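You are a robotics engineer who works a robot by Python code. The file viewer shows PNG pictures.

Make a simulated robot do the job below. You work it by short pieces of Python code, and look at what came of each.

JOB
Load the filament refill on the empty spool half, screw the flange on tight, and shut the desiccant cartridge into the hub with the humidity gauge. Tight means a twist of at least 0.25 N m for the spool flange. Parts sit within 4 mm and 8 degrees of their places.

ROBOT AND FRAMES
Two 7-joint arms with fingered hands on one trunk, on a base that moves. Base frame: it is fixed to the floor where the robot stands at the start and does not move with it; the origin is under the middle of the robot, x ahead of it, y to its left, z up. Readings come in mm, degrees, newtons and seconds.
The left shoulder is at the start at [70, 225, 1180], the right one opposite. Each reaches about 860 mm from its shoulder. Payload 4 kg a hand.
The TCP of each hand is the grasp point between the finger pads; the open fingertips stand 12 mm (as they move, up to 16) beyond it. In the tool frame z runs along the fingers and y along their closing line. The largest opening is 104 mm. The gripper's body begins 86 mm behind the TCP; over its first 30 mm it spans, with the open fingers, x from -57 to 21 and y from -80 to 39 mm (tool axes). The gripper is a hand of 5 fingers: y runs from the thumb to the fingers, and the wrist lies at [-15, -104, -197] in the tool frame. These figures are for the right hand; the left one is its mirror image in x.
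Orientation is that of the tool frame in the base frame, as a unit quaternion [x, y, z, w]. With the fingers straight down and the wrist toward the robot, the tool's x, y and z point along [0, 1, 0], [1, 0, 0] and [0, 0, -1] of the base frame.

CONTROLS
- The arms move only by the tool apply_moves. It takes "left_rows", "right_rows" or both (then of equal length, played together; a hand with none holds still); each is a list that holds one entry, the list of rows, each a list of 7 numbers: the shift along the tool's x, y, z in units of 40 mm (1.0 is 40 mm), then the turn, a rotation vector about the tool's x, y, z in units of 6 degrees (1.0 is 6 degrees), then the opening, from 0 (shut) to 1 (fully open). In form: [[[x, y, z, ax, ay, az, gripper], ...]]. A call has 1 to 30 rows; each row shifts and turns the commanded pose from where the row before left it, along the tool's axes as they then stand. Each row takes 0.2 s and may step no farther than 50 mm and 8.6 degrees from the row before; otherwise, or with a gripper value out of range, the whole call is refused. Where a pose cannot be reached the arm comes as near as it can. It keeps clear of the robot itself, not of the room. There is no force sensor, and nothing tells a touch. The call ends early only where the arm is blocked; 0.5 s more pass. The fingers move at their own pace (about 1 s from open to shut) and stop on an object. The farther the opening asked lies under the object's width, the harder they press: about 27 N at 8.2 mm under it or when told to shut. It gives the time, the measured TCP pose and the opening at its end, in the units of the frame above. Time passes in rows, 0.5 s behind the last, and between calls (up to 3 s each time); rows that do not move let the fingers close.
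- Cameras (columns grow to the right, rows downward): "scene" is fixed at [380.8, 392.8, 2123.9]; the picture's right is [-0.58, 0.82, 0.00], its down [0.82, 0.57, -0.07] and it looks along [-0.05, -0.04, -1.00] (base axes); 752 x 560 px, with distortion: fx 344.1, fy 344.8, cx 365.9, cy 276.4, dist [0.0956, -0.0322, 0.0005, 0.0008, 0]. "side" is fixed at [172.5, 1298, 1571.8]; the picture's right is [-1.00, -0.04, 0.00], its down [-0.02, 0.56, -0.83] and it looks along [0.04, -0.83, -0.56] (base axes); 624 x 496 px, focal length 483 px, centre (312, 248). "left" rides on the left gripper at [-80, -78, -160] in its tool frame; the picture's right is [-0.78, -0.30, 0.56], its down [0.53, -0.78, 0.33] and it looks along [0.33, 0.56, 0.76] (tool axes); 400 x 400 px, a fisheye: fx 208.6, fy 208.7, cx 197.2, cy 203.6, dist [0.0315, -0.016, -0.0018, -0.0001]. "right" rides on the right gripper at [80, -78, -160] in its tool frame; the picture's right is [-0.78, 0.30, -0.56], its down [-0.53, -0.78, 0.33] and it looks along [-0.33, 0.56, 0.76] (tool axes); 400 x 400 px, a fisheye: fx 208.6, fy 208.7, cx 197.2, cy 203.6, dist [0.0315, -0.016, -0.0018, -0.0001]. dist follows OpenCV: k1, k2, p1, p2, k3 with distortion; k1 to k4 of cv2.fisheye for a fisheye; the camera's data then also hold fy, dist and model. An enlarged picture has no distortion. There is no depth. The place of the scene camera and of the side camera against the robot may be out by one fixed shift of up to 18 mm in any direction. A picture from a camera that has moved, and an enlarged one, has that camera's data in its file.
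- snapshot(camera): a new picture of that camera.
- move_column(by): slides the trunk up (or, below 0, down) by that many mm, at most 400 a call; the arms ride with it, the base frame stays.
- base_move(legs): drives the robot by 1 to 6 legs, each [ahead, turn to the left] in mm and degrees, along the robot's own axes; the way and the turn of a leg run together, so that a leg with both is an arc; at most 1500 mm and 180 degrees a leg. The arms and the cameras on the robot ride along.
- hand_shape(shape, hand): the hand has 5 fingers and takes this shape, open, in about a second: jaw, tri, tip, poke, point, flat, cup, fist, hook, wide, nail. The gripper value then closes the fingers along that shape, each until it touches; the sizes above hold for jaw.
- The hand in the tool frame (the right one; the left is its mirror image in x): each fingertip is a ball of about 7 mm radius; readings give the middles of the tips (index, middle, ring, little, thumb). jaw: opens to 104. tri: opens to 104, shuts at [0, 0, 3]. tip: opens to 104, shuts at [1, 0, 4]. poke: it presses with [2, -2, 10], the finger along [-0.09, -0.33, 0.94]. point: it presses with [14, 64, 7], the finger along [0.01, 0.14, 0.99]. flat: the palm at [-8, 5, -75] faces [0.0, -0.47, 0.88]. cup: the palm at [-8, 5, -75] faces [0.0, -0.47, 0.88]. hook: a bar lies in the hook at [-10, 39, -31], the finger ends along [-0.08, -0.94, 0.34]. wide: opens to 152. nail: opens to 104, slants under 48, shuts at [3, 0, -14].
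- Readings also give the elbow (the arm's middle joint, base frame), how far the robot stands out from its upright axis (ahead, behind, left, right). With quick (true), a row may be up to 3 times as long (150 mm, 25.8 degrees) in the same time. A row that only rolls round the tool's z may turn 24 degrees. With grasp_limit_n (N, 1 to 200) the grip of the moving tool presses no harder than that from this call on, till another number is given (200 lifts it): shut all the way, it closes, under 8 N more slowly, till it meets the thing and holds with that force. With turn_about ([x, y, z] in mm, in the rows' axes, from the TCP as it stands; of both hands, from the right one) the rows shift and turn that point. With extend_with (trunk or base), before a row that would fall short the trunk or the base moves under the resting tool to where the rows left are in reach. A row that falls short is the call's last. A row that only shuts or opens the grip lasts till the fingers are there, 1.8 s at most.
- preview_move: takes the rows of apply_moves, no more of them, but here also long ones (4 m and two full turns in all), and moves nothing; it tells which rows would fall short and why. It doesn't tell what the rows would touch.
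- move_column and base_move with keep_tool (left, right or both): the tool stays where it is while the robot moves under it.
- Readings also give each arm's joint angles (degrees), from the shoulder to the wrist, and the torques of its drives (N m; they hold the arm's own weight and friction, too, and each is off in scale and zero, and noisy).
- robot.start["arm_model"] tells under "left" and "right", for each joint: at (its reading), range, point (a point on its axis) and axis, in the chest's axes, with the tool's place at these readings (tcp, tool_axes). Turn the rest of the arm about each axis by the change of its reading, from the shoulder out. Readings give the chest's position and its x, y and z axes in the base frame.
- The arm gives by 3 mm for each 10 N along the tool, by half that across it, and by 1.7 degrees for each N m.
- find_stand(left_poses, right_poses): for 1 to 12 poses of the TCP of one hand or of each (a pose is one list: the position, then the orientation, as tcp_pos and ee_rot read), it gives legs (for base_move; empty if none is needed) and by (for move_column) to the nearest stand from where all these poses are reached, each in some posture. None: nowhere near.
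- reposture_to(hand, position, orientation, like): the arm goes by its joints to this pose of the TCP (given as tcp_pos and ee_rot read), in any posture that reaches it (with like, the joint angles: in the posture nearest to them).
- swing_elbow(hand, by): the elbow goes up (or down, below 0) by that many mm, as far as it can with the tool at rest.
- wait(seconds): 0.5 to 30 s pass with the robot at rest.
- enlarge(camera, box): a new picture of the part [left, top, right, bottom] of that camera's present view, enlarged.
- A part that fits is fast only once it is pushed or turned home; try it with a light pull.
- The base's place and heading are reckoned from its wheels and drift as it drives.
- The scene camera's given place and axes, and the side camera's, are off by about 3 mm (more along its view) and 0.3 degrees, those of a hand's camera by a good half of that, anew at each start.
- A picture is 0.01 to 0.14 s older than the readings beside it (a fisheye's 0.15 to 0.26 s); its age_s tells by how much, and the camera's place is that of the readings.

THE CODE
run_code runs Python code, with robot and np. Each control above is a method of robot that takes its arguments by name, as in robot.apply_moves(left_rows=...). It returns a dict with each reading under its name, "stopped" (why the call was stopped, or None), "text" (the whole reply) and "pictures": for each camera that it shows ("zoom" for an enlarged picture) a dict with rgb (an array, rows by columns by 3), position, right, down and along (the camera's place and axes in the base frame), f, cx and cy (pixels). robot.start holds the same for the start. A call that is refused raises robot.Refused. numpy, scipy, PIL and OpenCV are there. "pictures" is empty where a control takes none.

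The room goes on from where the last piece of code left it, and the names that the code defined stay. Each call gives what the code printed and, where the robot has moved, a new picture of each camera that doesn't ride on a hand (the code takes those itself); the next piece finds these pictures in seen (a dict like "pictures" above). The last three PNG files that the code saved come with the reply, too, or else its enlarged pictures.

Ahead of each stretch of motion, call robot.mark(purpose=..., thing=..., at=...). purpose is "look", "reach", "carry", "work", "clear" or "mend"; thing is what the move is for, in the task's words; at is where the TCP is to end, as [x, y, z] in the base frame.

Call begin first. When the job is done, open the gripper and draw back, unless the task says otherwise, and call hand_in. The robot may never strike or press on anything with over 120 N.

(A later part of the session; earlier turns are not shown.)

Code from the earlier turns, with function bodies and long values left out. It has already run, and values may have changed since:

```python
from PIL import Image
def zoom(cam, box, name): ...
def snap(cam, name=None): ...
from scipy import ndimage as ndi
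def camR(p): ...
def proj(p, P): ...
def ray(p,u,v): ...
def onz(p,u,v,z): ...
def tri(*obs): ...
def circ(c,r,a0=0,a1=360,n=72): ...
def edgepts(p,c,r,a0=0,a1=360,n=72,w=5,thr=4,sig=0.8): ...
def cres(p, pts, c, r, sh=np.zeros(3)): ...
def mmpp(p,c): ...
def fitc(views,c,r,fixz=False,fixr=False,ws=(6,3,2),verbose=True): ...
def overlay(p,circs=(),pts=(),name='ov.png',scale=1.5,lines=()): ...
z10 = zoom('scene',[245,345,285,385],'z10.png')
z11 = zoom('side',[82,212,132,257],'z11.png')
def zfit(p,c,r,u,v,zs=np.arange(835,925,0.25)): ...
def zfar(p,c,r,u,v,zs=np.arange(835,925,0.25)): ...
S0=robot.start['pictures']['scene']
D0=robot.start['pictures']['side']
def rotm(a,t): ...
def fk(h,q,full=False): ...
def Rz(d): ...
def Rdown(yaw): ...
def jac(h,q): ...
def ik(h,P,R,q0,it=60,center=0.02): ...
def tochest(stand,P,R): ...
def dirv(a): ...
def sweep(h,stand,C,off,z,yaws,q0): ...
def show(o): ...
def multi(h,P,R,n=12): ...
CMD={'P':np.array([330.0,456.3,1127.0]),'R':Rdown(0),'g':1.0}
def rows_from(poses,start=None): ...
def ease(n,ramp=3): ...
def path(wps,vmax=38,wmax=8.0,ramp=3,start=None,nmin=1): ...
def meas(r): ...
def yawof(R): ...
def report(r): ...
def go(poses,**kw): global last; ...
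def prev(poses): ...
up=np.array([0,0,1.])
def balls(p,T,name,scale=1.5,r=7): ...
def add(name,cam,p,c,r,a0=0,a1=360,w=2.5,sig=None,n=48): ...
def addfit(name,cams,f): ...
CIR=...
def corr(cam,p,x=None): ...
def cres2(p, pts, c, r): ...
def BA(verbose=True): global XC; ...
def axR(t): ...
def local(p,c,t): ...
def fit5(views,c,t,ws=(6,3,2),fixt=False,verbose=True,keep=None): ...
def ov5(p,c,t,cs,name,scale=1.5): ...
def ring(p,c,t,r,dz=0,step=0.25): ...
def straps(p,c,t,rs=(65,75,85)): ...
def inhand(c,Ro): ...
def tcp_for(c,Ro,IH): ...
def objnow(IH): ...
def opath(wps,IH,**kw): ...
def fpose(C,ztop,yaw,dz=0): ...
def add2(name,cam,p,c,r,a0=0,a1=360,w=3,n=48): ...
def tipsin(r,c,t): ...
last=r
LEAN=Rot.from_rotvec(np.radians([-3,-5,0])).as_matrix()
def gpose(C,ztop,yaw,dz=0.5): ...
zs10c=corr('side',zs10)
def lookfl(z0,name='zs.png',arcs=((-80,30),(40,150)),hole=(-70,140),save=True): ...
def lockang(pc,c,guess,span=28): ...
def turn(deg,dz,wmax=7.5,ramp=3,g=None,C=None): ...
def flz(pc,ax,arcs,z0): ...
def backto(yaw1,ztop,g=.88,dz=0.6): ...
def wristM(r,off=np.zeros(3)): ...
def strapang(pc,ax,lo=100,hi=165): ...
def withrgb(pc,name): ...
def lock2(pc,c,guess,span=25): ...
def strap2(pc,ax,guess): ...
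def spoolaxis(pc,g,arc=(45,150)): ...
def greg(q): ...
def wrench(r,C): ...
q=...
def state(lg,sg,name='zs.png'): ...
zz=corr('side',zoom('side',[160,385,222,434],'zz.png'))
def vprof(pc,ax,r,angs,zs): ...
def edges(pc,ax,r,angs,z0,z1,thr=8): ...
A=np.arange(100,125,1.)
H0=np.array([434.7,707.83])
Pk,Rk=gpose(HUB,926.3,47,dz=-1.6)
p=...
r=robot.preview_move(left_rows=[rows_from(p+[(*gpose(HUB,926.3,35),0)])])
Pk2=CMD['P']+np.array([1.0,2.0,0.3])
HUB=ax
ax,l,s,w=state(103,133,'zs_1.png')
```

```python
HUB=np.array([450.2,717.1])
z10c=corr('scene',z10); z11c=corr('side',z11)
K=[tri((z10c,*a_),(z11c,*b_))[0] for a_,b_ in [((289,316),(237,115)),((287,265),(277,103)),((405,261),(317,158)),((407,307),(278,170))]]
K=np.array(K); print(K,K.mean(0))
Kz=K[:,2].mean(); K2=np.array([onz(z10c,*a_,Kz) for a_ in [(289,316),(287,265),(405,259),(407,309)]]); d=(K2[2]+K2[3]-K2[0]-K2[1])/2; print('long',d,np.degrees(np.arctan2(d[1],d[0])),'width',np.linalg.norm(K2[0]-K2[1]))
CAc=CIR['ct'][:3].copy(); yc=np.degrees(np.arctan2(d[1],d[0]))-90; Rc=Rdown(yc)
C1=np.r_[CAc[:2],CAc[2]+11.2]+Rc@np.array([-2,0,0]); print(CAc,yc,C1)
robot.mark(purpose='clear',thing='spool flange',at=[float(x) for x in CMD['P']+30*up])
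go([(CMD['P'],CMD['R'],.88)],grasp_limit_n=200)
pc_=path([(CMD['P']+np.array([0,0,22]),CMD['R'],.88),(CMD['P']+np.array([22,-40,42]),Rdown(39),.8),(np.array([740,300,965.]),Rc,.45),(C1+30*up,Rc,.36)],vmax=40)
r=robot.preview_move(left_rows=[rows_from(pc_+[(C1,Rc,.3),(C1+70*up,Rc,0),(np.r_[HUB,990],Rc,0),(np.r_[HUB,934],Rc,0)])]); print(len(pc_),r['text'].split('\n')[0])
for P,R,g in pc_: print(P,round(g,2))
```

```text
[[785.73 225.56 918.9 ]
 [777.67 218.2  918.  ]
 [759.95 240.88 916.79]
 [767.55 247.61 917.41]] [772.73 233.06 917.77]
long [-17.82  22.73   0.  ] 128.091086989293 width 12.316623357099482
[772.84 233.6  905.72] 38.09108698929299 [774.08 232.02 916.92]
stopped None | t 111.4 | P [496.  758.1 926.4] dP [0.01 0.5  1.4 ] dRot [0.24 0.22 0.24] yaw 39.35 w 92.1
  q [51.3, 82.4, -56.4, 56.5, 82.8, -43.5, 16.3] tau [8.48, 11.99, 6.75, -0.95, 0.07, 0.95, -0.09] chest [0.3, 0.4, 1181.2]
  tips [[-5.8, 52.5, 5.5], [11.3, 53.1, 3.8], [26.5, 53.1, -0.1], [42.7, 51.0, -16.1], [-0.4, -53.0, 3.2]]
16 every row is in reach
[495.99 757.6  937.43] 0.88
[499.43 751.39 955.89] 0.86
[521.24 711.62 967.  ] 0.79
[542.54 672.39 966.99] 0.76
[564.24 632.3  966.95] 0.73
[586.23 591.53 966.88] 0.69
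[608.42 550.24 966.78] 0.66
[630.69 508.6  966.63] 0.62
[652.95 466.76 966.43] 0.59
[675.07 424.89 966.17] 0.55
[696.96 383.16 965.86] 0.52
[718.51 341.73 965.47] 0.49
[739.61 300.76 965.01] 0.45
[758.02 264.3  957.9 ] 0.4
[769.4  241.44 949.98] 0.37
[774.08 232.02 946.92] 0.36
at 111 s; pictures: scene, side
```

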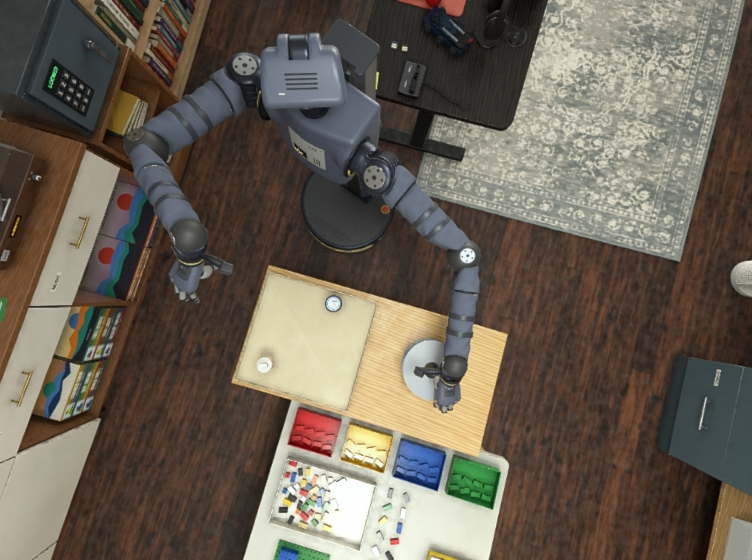

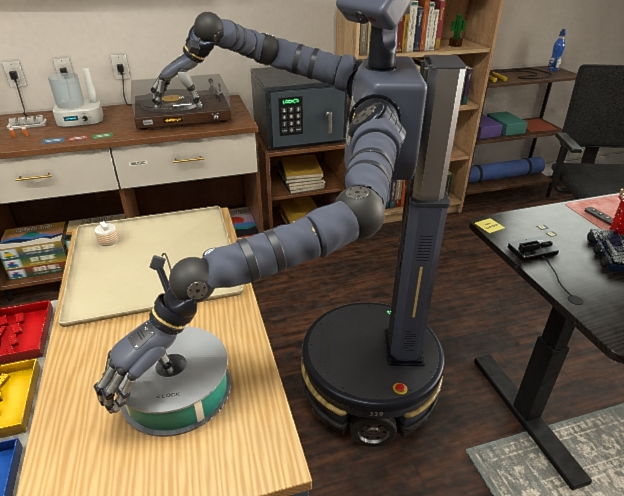

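```python
pc_=path([(CMD['P']+np.array([0,0,24]),CMD['R'],.88),(CMD['P']+np.array([22,-40,42]),Rdown(39),.8),(np.array([740,300,965.]),Rc,.45),(C1+30*up,Rc,.36)],vmax=38,ramp=4)
robot.mark(purpose='reach',thing='desiccant cartridge',at=[float(x) for x in C1])
go(pc_)
za=zoom('left',[165,190,265,290],'za.png'); zac=corr('left',za)
k=fitc([(zac,)],CAc,25.8,fixr=True,ws=(8,4,3))
Pm,Rm=meas(last); print('cart in tool',Rm.T@(k[0]-Pm))
overlay(zac,[k[:2]],pts=[Pm+Rm@np.array(t) for t in last['left_fingertips']],name='o1.png',scale=2)
zs24=zoom('side',[112,318,248,440],'zs24.png'); zs24c=corr('side',zs24)
zt24=zoom('scene',[392,324,476,404],'zt24.png'); zt24c=corr('scene',zt24)
c,t=fit5([(zs24c,99.8,0,-180,-20),(zs24c,27.25,0,0,360),(zt24c,99.8,0,-40,160),(zt24c,27.25,0,0,360)],np.r_[HUB,926.3],[0,0],ws=(8,4,2))
HUB=c[:2].copy()
```

```text
stopped None | t 115.3 | P [776.7 229.3 945.4] dP [ 2.62 -2.72 -1.52] dRot [ 0.41  0.06 -0.04] yaw 38.05 w 37.5
  q [79.5, 12.6, -67.7, 37.9, 35.0, -76.2, 63.6] tau [22.08, 1.05, 4.04, 1.51, -0.69, 0.4, -0.01] chest [0.4, 0.1, 1181.7]
  tips [[-6.7, 26.7, 3.8], [11.8, 25.6, 4.2], [27.4, 25.8, 0.3], [43.0, 28.6, -12.7], [-0.2, -25.6, 3.3]]
za.png (400, 400, 3) {'position': array([ 765.1,  119.8, 1105.9]), 'right': array([ 0.25, -0.79, -0.56]), 'down': array([-0.94, -0.06, -0.33]), 'along': array([ 0.23,  0.61, -0.76]), 'f': 769.1, 'cx': 126.3, 'cy': 51.5, 'age_s': 0.185}
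[770.44 252.38 879.5 ] 25.8 [(7, 1.12)]
cart in tool [21.62  9.06 66.07]
zs24.png (496, 624, 3) {'position': array([ 172.5, 1298. , 1571.8]), 'right': array([-1.  , -0.04,  0.  ]), 'down': array([-0.02,  0.56, -0.83]), 'along': array([ 0.04, -0.83, -0.56]), 'f': 1963.0, 'cx': 848.7, 'cy': -284.6, 'age_s': 0.032}
zt24.png (561, 752, 3) {'position': array([ 380.8,  392.8, 2123.9]), 'right': array([-0.58,  0.82,  0.  ]), 'down': array([ 0.82,  0.57, -0.07]), 'along': array([-0.05, -0.04, -1.  ]), 'f': 2449.8, 'cx': -103.0, 'cy': -334.3, 'age_s': 0.035}
c [453.01 716.71 926.4 ] tilt [ 0.21 -0.01] [(58, 0.07), (60, 0.05), (60, 0.11), (60, 0.14)]
at 115 s; pictures: scene, side, o1.png, zs24.png, zt24.png
```

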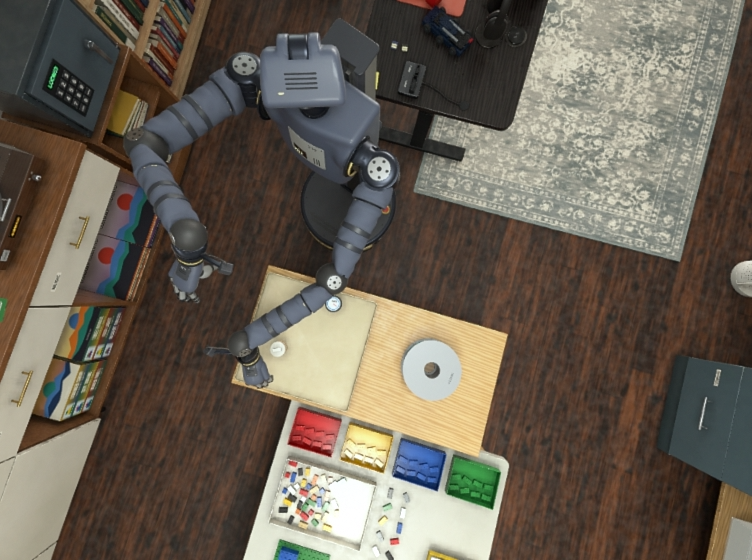

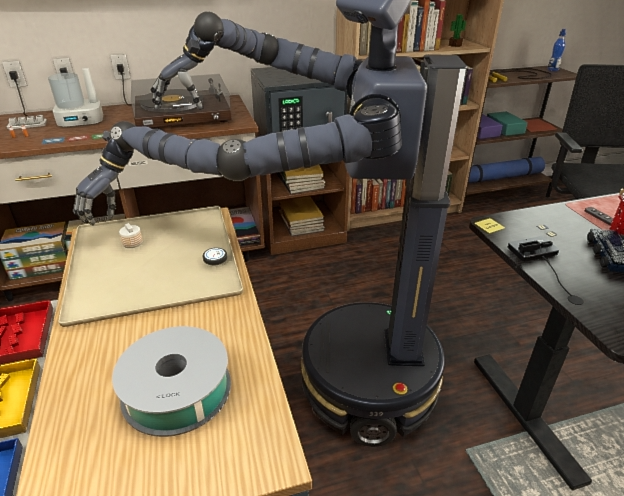

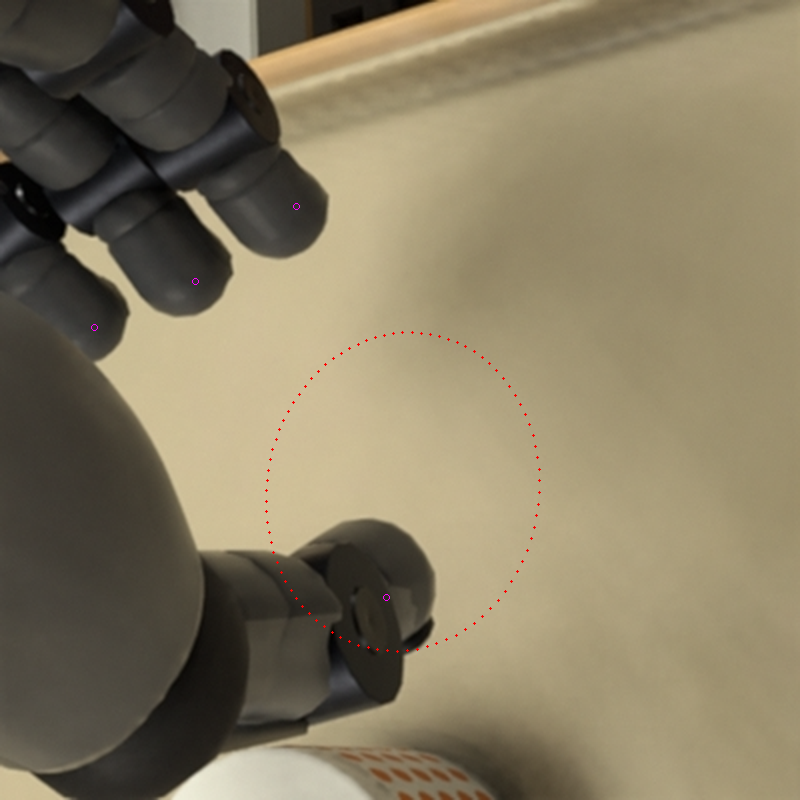

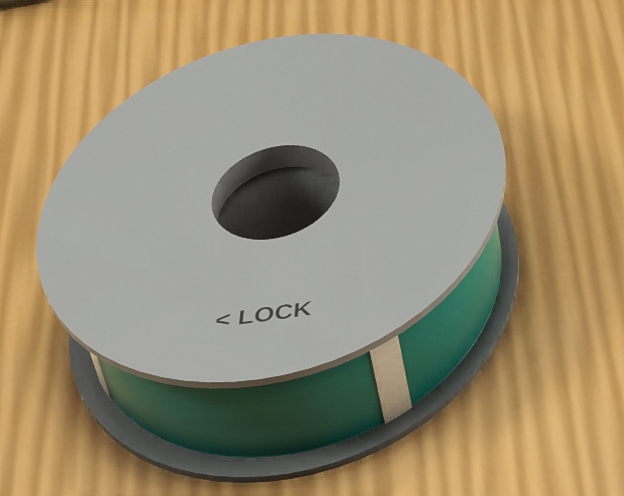

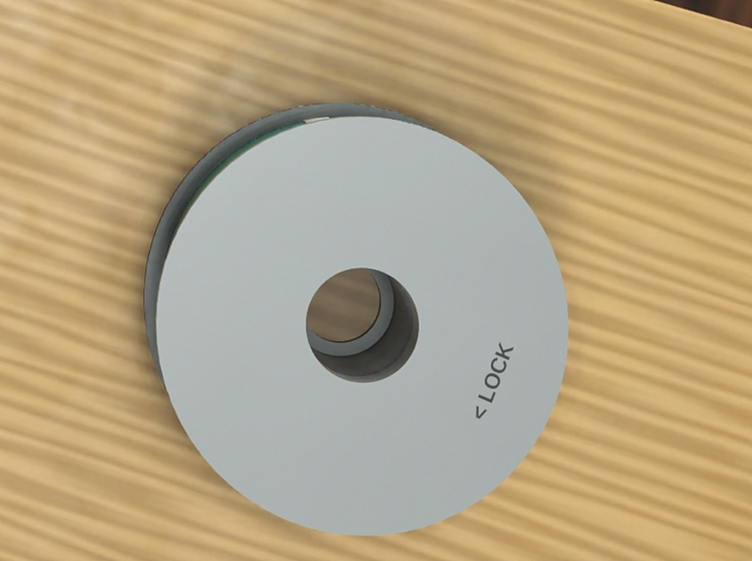

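```python
zt25=zoom('scene',[258,330,298,368],'zt25.png'); zt25c=corr('scene',zt25)
zs25=zoom('side',[105,212,157,256],'zs25.png'); zs25c=corr('side',zs25)
L25=snap('left'); Image.fromarray(L25['rgb']).resize((800,800),Image.LANCZOS).save('L25.png')
print(tri((corr('scene',S0),278,349),(corr('side',D0),130,230)))
```

```text
zt25.png (561, 752, 3) {'position': array([ 380.8,  392.8, 2123.9]), 'right': array([-0.58,  0.82,  0.  ]), 'down': array([ 0.82,  0.57, -0.07]), 'along': array([-0.05, -0.04, -1.  ]), 'f': 5126.5, 'cx': 1672.9, 'cy': -788.3, 'age_s': 0.035}
zs25.png (496, 624, 3) {'position': array([ 172.5, 1298. , 1571.8]), 'right': array([-1.  , -0.04,  0.  ]), 'down': array([-0.02,  0.56, -0.83]), 'along': array([ 0.04, -0.83, -0.56]), 'f': 5442.8, 'cx': 2352.4, 'cy': 405.8, 'age_s': 0.032}
(array([702.12, 240.88, 906.97]), array([0., 0.]))
at 115 s; pictures: zt25.png, zs25.png, L25.png
```

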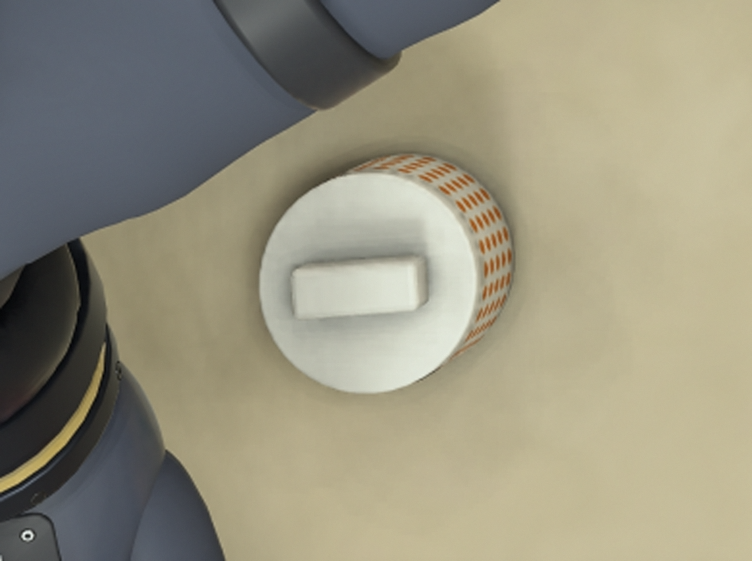

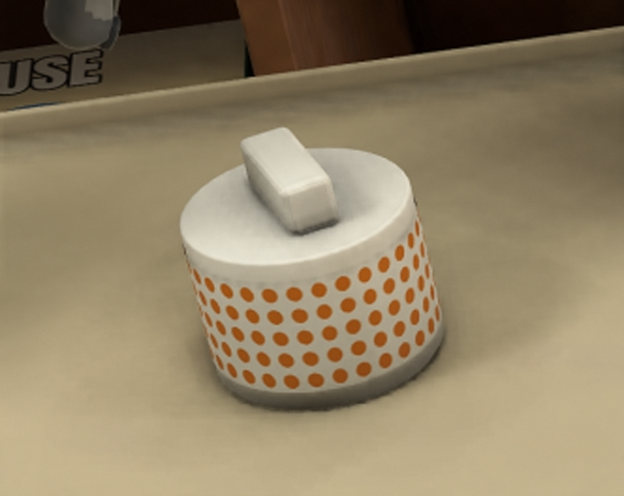

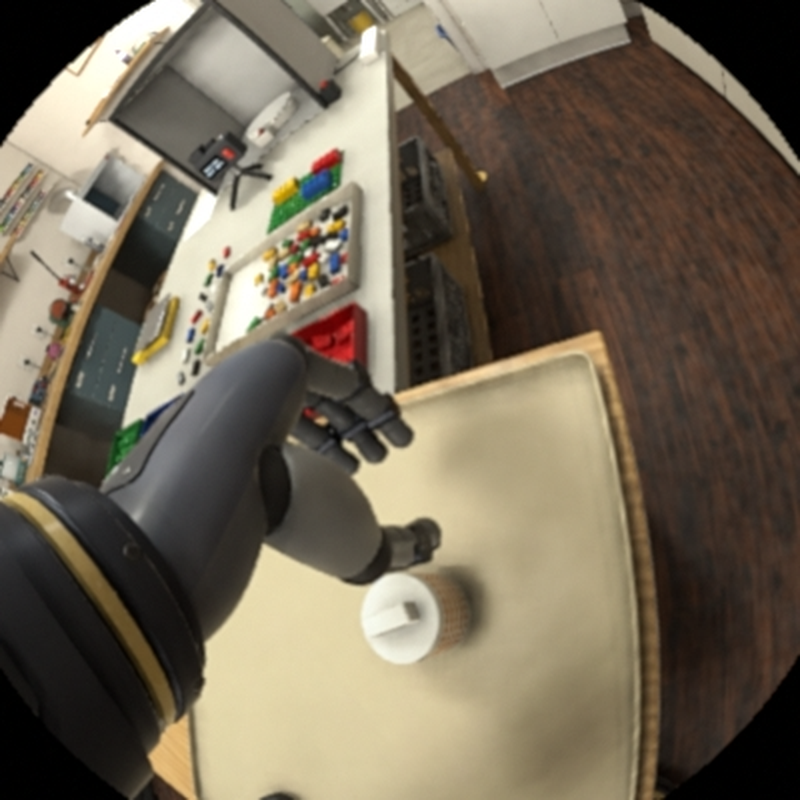

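```python
X=tri((zt25c,367,283),(zs25c,296,206))[0]; print(X)
k=fitc([(zt25c,),(zs25c,-60,200)],X,25.8,fixr=True,ws=(6,4,3))
k2=fitc([(corr('left',L25),)],k[0],25.8,fixr=True,ws=(3,2))
K2=np.array([onz(zt25c,*a_,917.8) for a_ in [(295,319),(292,267),(415,257),(418,309)]]); d=(K2[2]+K2[3]-K2[0]-K2[1])/2; print('knob',K2.mean(0),np.degrees(np.arctan2(d[1],d[0])))
CAc=np.r_[k[0][:2],905.7]; yc=np.degrees(np.arctan2(d[1],d[0]))-90; Rc=Rdown(yc)
C1=np.r_[CAc[:2],CAc[2]+11.2]+Rc@np.array([-2,0,0]); print(C1,yc)
robot.mark(purpose='reach',thing='desiccant cartridge',at=[float(x) for x in C1])
go(path([(np.r_[(C1[:2]*2+CMD['P'][:2])/3,945],Rc,.35),(C1+19*up,Rc,.33)],vmax=26,ramp=2))
za=zoom('left',[165,190,265,290],'za.png'); zac=corr('left',za)
k=fitc([(zac,-120,110)],CAc,25.8,fixr=True,ws=(8,4,3))
Pm,Rm=meas(last); print('cart in tool',Rm.T@(k[0]-Pm),'by fixed cams',Rm.T@(CAc-Pm))
overlay(zac,[k[:2]],pts=[Pm+Rm@np.array(t) for t in last['left_fingertips']],name='o1.png',scale=2)
```

```text
[704.21 239.33 905.08]
[704.05 239.63 905.22] 25.8 [(72, 0.27), (66, 0.22)]
[705.53 239.52 907.27] 25.8 [(70, 0.23)]
knob [703.53 239.33 917.8 ] 129.5828407355216
[705.32 238.09 916.9 ] 39.582840735521586
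stopped None | t 116.4 | P [707.6 236.5 933.5] dP [ 2.28 -1.59 -2.4 ] dRot [0.31 0.11 0.11] yaw 39.69 w 35.9
  q [73.5, 26.5, -68.8, 68.6, 34.9, -88.4, 76.1] tau [20.8, 0.73, 6.65, 0.63, -0.56, 0.29, -0.1] chest [0.3, -0.7, 1180.6]
  tips [[-5.3, 22.9, 4.5], [10.6, 24.0, 3.2], [27.3, 24.9, -0.2], [42.9, 26.7, -12.6], [0.4, -23.6, 2.6]]
za.png (400, 400, 3) {'position': array([ 699.1,  124.2, 1093.4]), 'right': array([ 0.27, -0.78, -0.56]), 'down': array([-0.94, -0.08, -0.33]), 'along': array([ 0.21,  0.62, -0.76]), 'f': 769.1, 'cx': 126.3, 'cy': 51.5, 'age_s': 0.165}
[703.86 240.5  902.48] 25.8 [(67, 0.25)]
cart in tool [ 5.3  -0.38 31.05] by fixed cams [ 4.53 -0.79 27.82]
at 116 s; pictures: scene, side, za.png, o1.png
```

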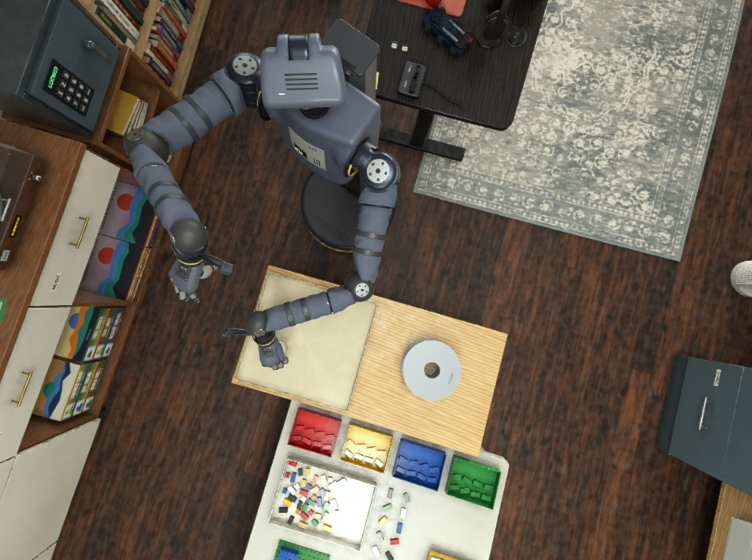

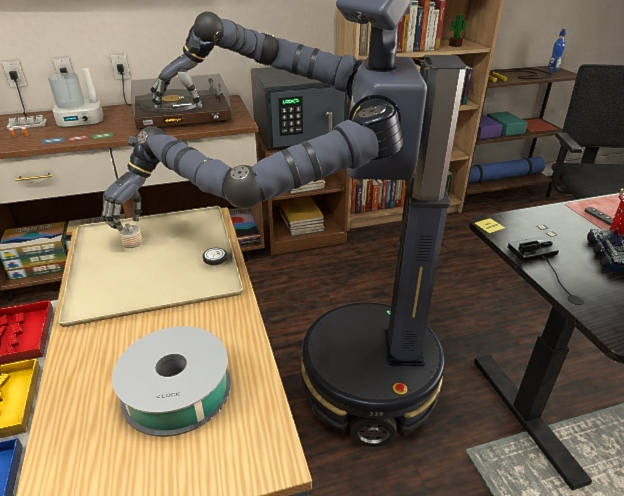

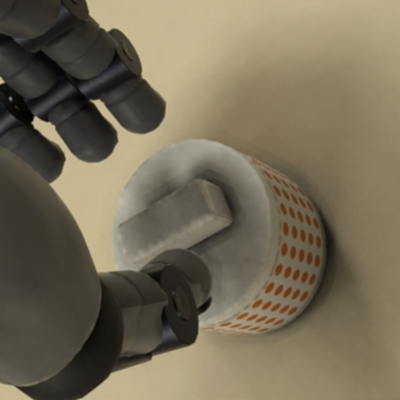

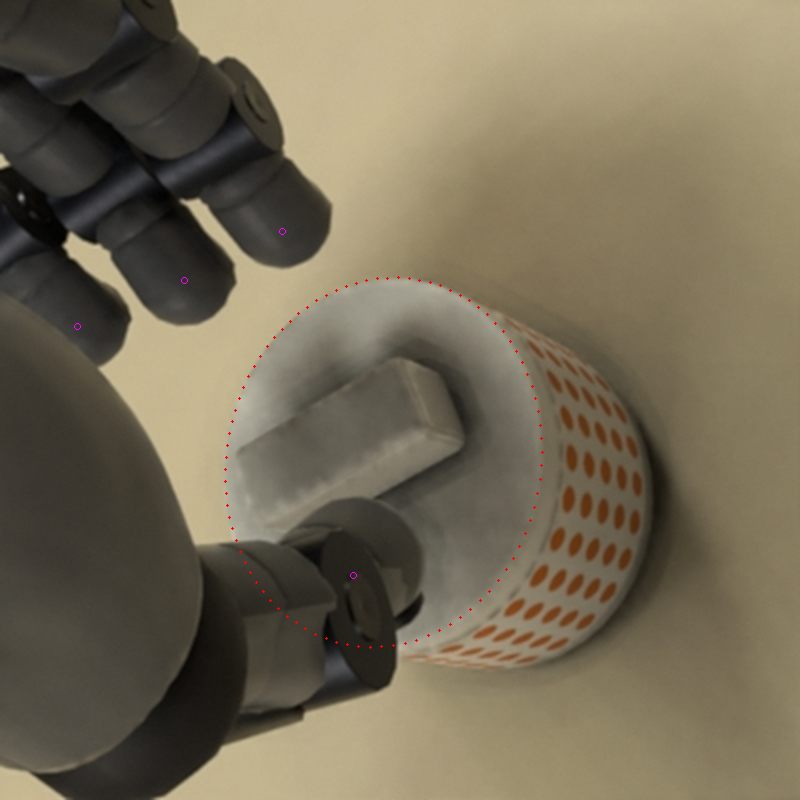

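```python
Pg=CMD['P']+Rc@np.array([2.2,-0.5,17.3])
go(path([(Pg,Rc,.27)],vmax=7,ramp=2)+[(Pg,Rc,0.0)],grasp_limit_n=8)
robot.mark(purpose='carry',thing='desiccant cartridge',at=[float(x) for x in np.r_[HUB,934]])
go(path([(Pg+30*up,Rc,0)],vmax=10,ramp=2))
za=zoom('left',[155,185,255,285],'za.png'); zac=corr('left',za)
zs26=zoom('side',[100,195,160,255],'zs26.png'); zs26c=corr('side',zs26)
```

```text
stopped None | t 119.2 | P [705.  238.6 917.3] dP [ 1.47 -0.87 -1.3 ] dRot [0.3  0.11 0.  ] yaw 39.59 w 6.3
  q [71.9, 26.9, -69.0, 68.8, 34.2, -87.1, 76.6] tau [19.9, 1.48, 6.14, 0.94, -0.57, 0.12, -0.09] chest [-0.0, -1.0, 1180.6]
  tips [[-5.2, 7.7, 4.0], [11.8, 8.9, 3.7], [27.0, 3.7, 0.2], [43.2, 5.3, -11.7], [-0.3, -14.6, 3.3]]
stopped None | t 120.3 | P [706.8 238.8 948.1] dP [ 3.27 -0.67 -0.5 ] dRot [0.2  0.16 0.  ] yaw 39.59 w 5.8
  q [74.7, 27.2, -68.8, 69.4, 36.0, -89.5, 75.5] tau [20.96, 1.49, 6.76, 0.95, -0.64, 0.23, -0.08] chest [-0.1, 0.1, 1181.6]
  tips [[-6.5, 7.1, 5.4], [11.8, 8.9, 3.7], [27.0, 3.7, 0.2], [42.8, 4.1, -11.9], [-0.3, -14.6, 3.3]]
za.png (400, 400, 3) {'position': array([ 696.9,  127.7, 1107.5]), 'right': array([ 0.27, -0.78, -0.56]), 'down': array([-0.94, -0.08, -0.33]), 'along': array([ 0.21,  0.62, -0.76]), 'f': 779.3, 'cx': 167.4, 'cy': 71.8, 'age_s': 0.187}
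zs26.png (496, 624, 3) {'position': array([ 172.5, 1298. , 1571.8]), 'right': array([-1.  , -0.04,  0.  ]), 'down': array([-0.02,  0.56, -0.83]), 'along': array([ 0.04, -0.83, -0.56]), 'f': 3991.4, 'cx': 1816.5, 'cy': 438.1, 'age_s': 0.033}
at 120 s; pictures: scene, side, za.png, zs26.png
```

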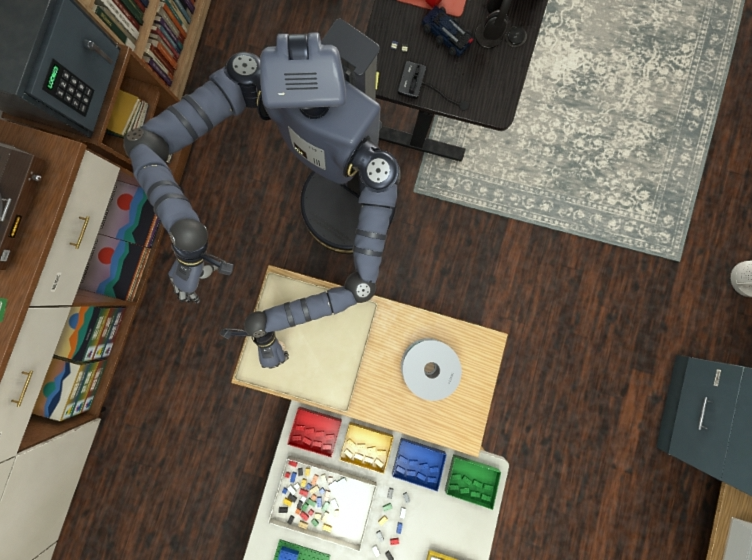

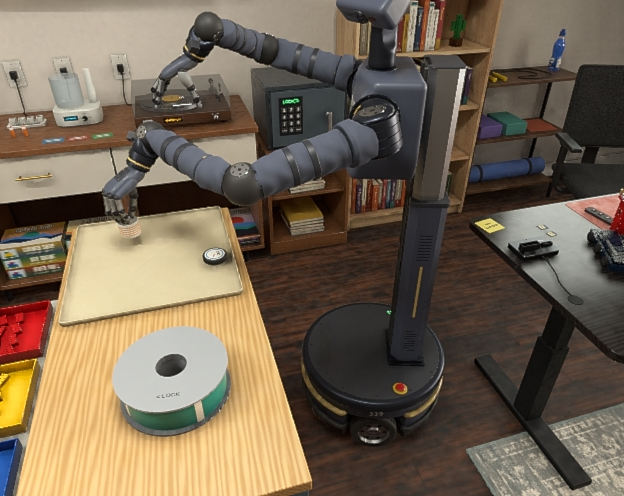

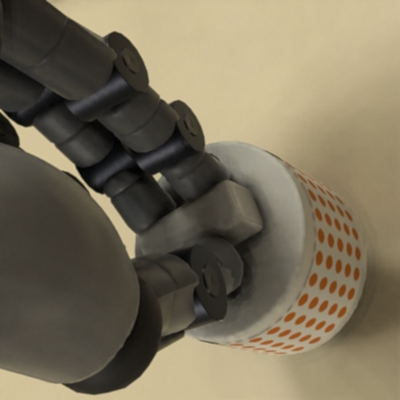

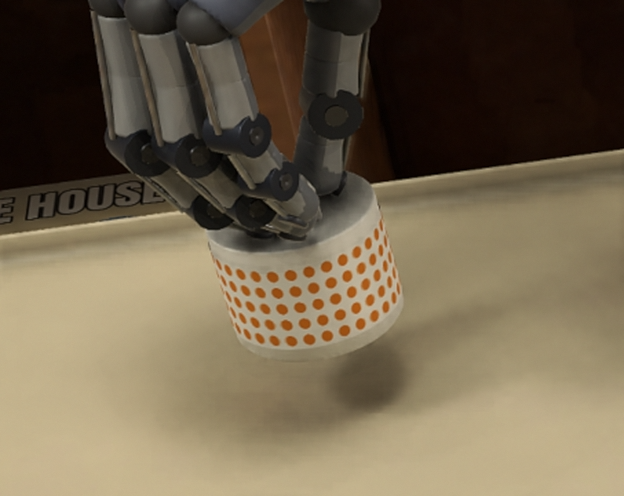

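```python
def cartviews(ps,ph=None):
    V=[(ps,25.8,0,60,175),(ps,25.8,-41,55,175)]
    if ph is not None: V+=[(ph,25.8,0,yawof(CMD['R'])-180,yawof(CMD['R'])-20)]
    return V
Pm,Rm=meas(last); c0=Pm+Rm@np.array([2,-3,11.5])
ck,tk=fit5(cartviews(zs26c,zac),c0,[0,0],ws=(8,5,3,2))
print('in tool',Rm.T@(ck-Pm))
ov5(zs26c,ck,tk,[(25.8,0),(25.8,-41)],'o1.png'); ov5(zac,ck,tk,[(25.8,0),(25.8,-41)],'o2.png',2)
```

```text
c [703.85 237.99 935.34] tilt [-1.6   2.25] [(60, 0.09), (50, 0.28), (56, 0.16)]
in tool [ 1.2  -2.79 12.76]
at 120 s; pictures: o1.png, o2.png
```

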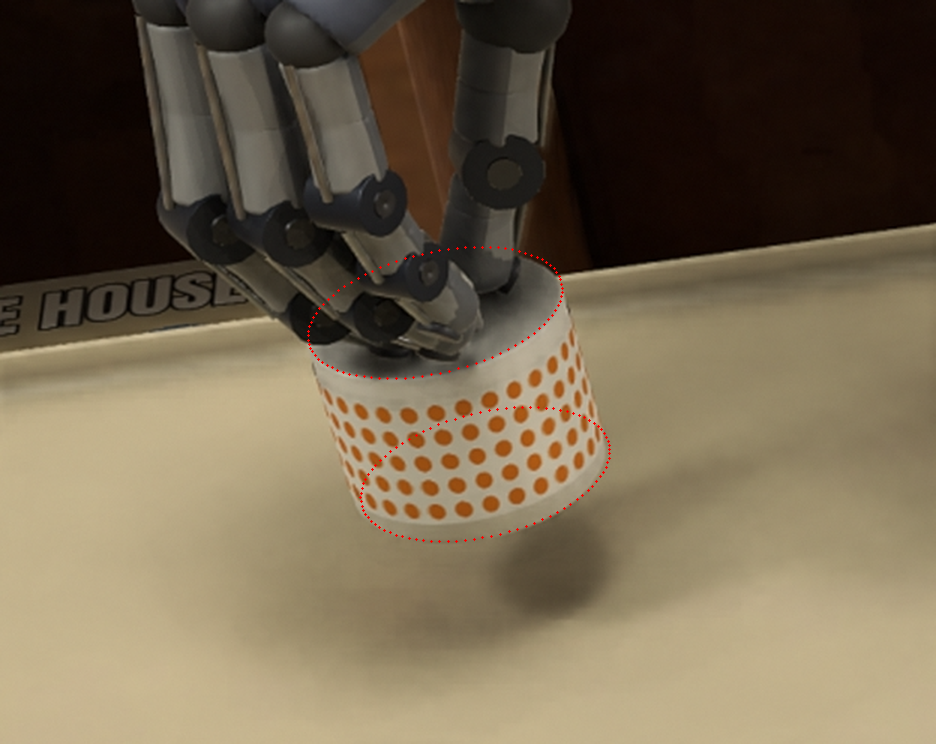

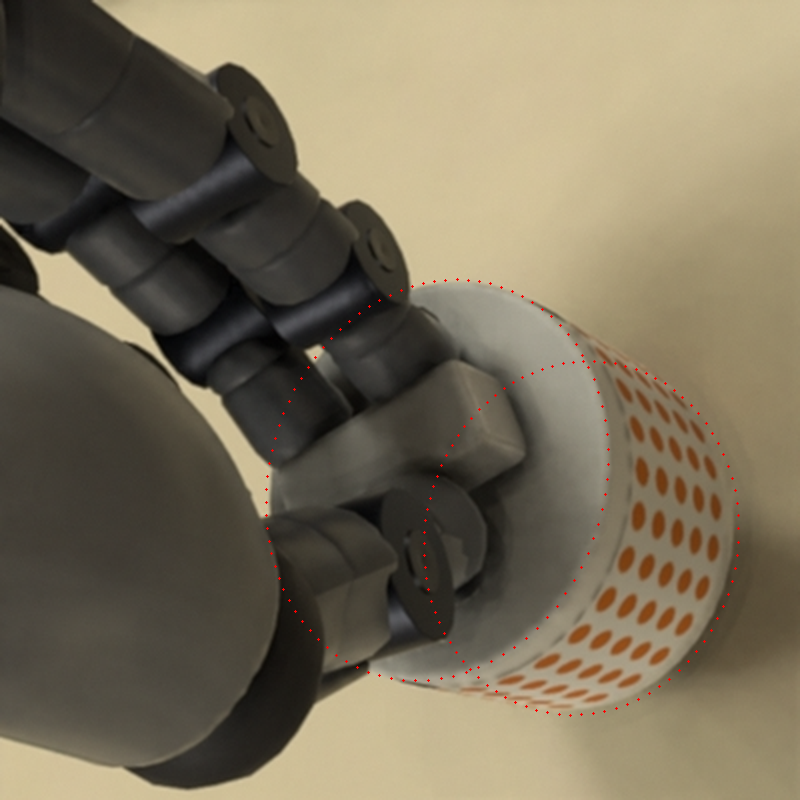

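```python
IH=(Rm.T@(ck-Pm), Rm.T@axR(tk)@Rz(yc))
p=opath([(np.array([680,285,972.]),Rz(yc),0),(np.array([480,665,988.]),Rz(yc),0),(np.r_[HUB,977],Rz(yc),0)],IH,vmax=38,ramp=4)
fin=tcp_for(np.r_[HUB,929],Rz(yc),IH)
r=robot.preview_move(left_rows=[rows_from(p+[(*fin,0)])]); print(len(p),r['text'].split('\n')[0])
if r['text'].startswith('every row'):
    robot.mark(purpose='carry',thing='desiccant cartridge',at=[float(x) for x in fin[0]])
    go(p)
    zs27=zoom('side',[130,305,205,385],'zs27.png'); zs27c=corr('side',zs27)
    za=zoom('left',[160,185,275,300],'za.png'); zac=corr('left',za)
    Pm,Rm=meas(last)
    ck,tk=fit5([(zs27c,25.8,0,60,175),(zs27c,25.8,-41,20,190),(zac,25.8,0,yc-180,yc-20),(zac,25.8,-41,yc-170,yc-70)],Pm+Rm@IH[0],[0,0],ws=(8,5,3,2))
    print('bottom',ck+axR(tk)@np.array([0,0,-41]),'hole',HUB)
    ov5(zs27c,ck,tk,[(25.8,0),(25.8,-41)],'o1.png'); overlay(zac,[(np.r_[HUB,926.4],27.25)],name='o2.png',scale=2)
```

```text
16 every row is in reach
stopped None | t 124.0 | P [455.5 716.6 991.5] dP [ 0.04 -0.56  1.62] dRot [-0.01 -0.01 -0.01] yaw 39.58 w 5.8
  q [58.3, 95.4, -61.1, 79.8, 73.5, -52.4, 31.8] tau [6.47, 9.76, 8.17, -0.94, -0.33, 0.83, -0.01] chest [0.4, -0.0, 1179.0]
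  tips [[-6.5, 7.1, 5.4], [11.8, 8.9, 3.7], [27.0, 3.7, 0.2], [42.8, 4.1, -11.9], [-0.3, -14.6, 3.3]]
zs27.png (496, 624, 3) {'position': array([ 172.5, 1298. , 1571.8]), 'right': array([-1.  , -0.04,  0.  ]), 'down': array([-0.02,  0.56, -0.83]), 'along': array([ 0.04, -0.83, -0.56]), 'f': 2993.6, 'cx': 1207.9, 'cy': -353.4, 'age_s': 0.039}
za.png (400, 400, 3) {'position': array([ 441.1,  602.2, 1148.5]), 'right': array([ 0.29, -0.77, -0.57]), 'down': array([-0.93, -0.07, -0.37]), 'along': array([ 0.24,  0.64, -0.73]), 'f': 653.0, 'cx': 125.9, 'cy': 60.5, 'age_s': 0.159}
c [454.1  716.29 980.03] tilt [-0.36 -0.42] [(54, 0.16), (59, 0.07), (46, 0.17), (6, 0.41)]
bottom [454.4  716.03 939.03] hole [453.01 716.71]
at 124 s; pictures: scene, side, za.png, o1.png, o2.png
```

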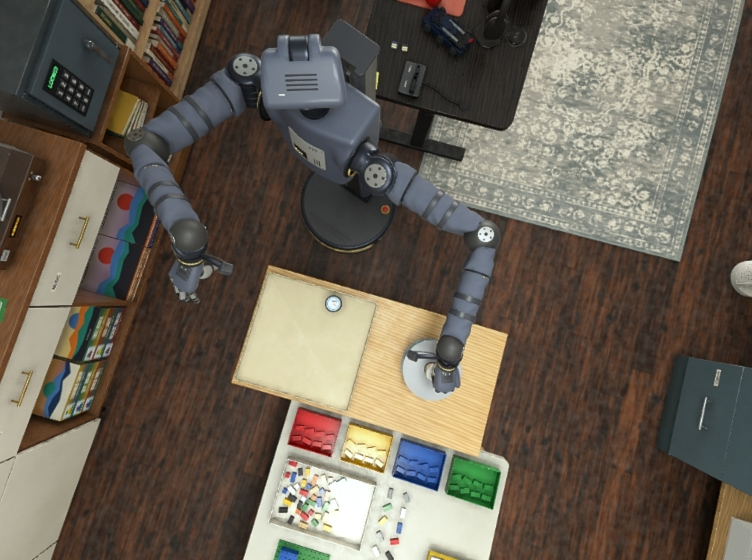

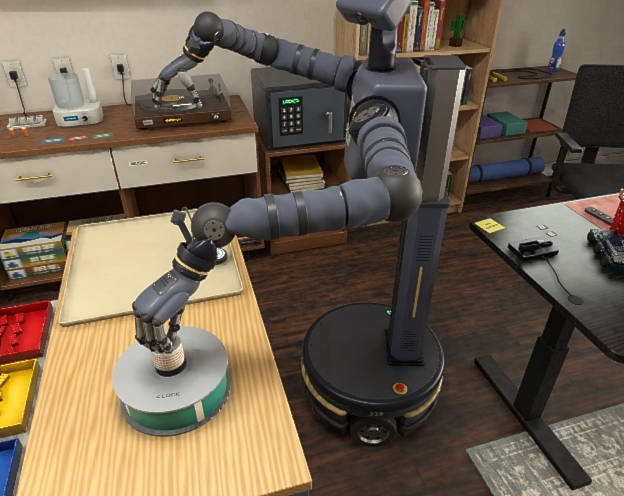

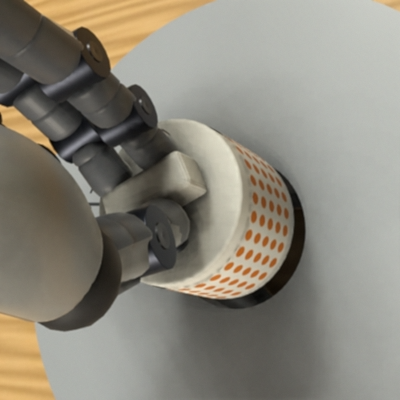

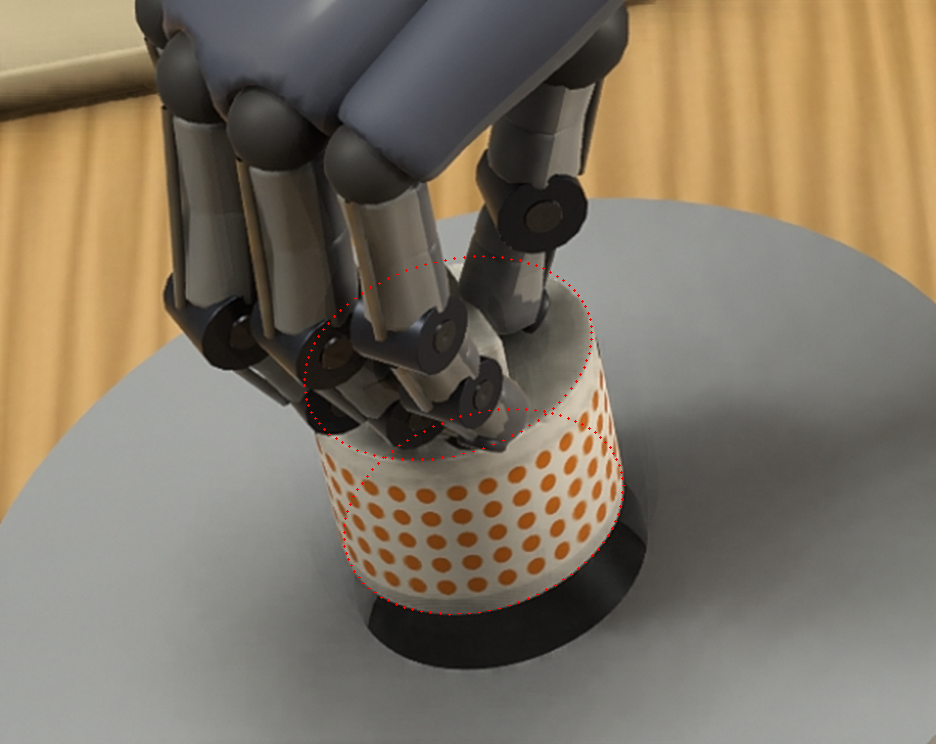

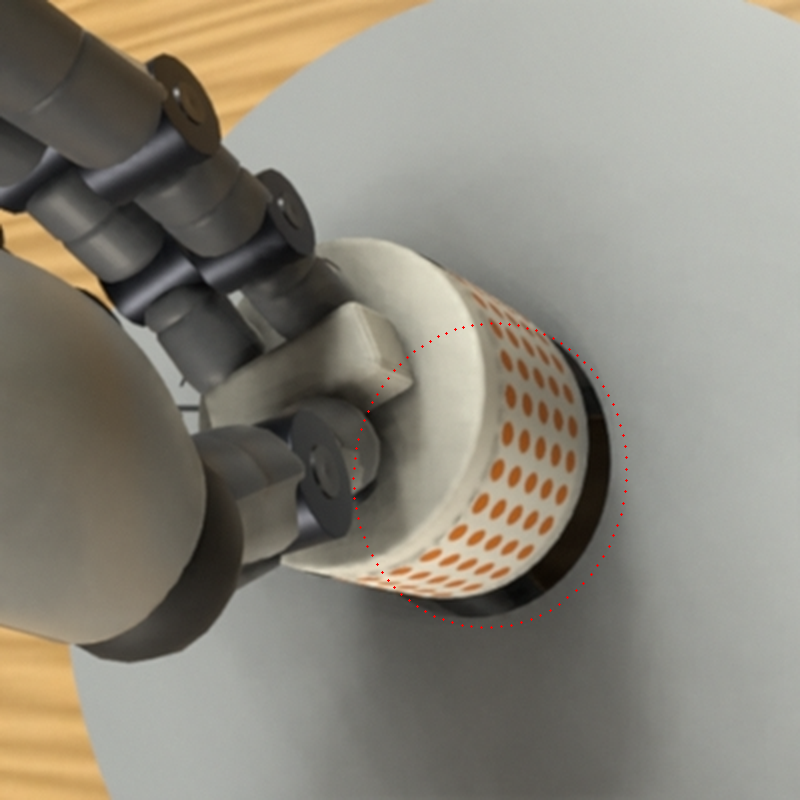

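```python
r=robot.wait(seconds=0.5); last=r; report(r)
L28=snap('left'); L28c=corr('left',L28)
za=zoom('left',[160,185,275,300],'za.png'); zac=corr('left',za)
zs27=zoom('side',[130,305,205,385],'zs27.png'); zs27c=corr('side',zs27)
zt27=zoom('scene',[412,348,456,392],'zt27.png'); zt27c=corr('scene',zt27)
ch,th=fit5([(L28c,99.8,0,-170,30),(zac,27.25,0,-160,-40)],np.r_[HUB,926.4]+[0,2,0],[0,0],ws=(8,5,3,2),fixt=True)
dcam=np.r_[HUB,926.4]-ch; print('hand cam shift',dcam)
zas=dict(zac); zas['position']=zac['position']+dcam
print('side hole',fitc([(zs27c,40,190)],np.r_[HUB,926.4],27.25,fixz=True,fixr=True,ws=(4,2))[0])
ck,tk=fit5([(zs27c,25.8,0,60,175),(zs27c,25.8,-41,20,190),(zas,25.8,0,yc-180,yc-20),(zas,25.8,-41,yc-170,yc-70)],ck,tk,ws=(8,5,3,2))
print('bottom',ck+axR(tk)@np.array([0,0,-41]),'hole',HUB)
overlay(zt27c,[(ck,25.8),(ck+axR(tk)@np.array([0,0,-41]),25.8),(np.r_[HUB,926.4],27.25)],name='o1.png')
overlay(zas,[(ck,25.8),(ck+axR(tk)@np.array([0,0,-41]),25.8),(np.r_[HUB,926.4],27.25)],name='o2.png',scale=2.3)
```

```text
stopped None | t 124.5 | P [455.7 716.1 991.3] dP [ 0.24 -1.06  1.42] dRot [-0.01 -0.01 -0.01] yaw 39.58 w 5.8
  q [58.3, 95.4, -61.1, 79.9, 73.4, -52.4, 31.9] tau [6.4, 9.86, 8.36, -1.19, -0.28, 0.84, -0.02] chest [0.3, -0.2, 1179.0]
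  tips [[-6.5, 7.1, 5.4], [11.8, 8.9, 3.7], [27.0, 3.7, 0.2], [42.8, 4.1, -11.9], [-0.3, -14.6, 3.3]]
za.png (400, 400, 3) {'position': array([ 441.6,  599.6, 1147.4]), 'right': array([ 0.29, -0.77, -0.57]), 'down': array([-0.93, -0.07, -0.37]), 'along': array([ 0.24,  0.64, -0.73]), 'f': 653.0, 'cx': 125.9, 'cy': 60.5, 'age_s': 0.168}
zs27.png (496, 624, 3) {'position': array([ 172.5, 1298. , 1571.8]), 'right': array([-1.  , -0.04,  0.  ]), 'down': array([-0.02,  0.56, -0.83]), 'along': array([ 0.04, -0.83, -0.56]), 'f': 2993.6, 'cx': 1207.9, 'cy': -353.4, 'age_s': 0.048}
zt27.png (561, 752, 3) {'position': array([ 380.8,  392.8, 2123.9]), 'right': array([-0.58,  0.82,  0.  ]), 'down': array([ 0.82,  0.57, -0.07]), 'along': array([-0.05, -0.04, -1.  ]), 'f': 4465.1, 'cx': -498.0, 'cy': -917.7, 'age_s': 0.051}
c [454.04 717.02 925.43] tilt [0. 0.] [(60, 0.24), (60, 0.02)]
hand cam shift [-1.03 -0.31  0.97]
[452.85 716.88 926.4 ] 27.25 [(72, 0.03)]
side hole [452.85 716.88 926.4 ]
c [454.4  715.13 979.18] tilt [ 0.  -0.5] [(52, 0.13), (57, 0.06), (42, 0.23), (60, 0.04)]
bottom [454.76 715.14 938.18] hole [453.01 716.71]
at 124 s; pictures: scene, side, zt27.png, o1.png, o2.png
```

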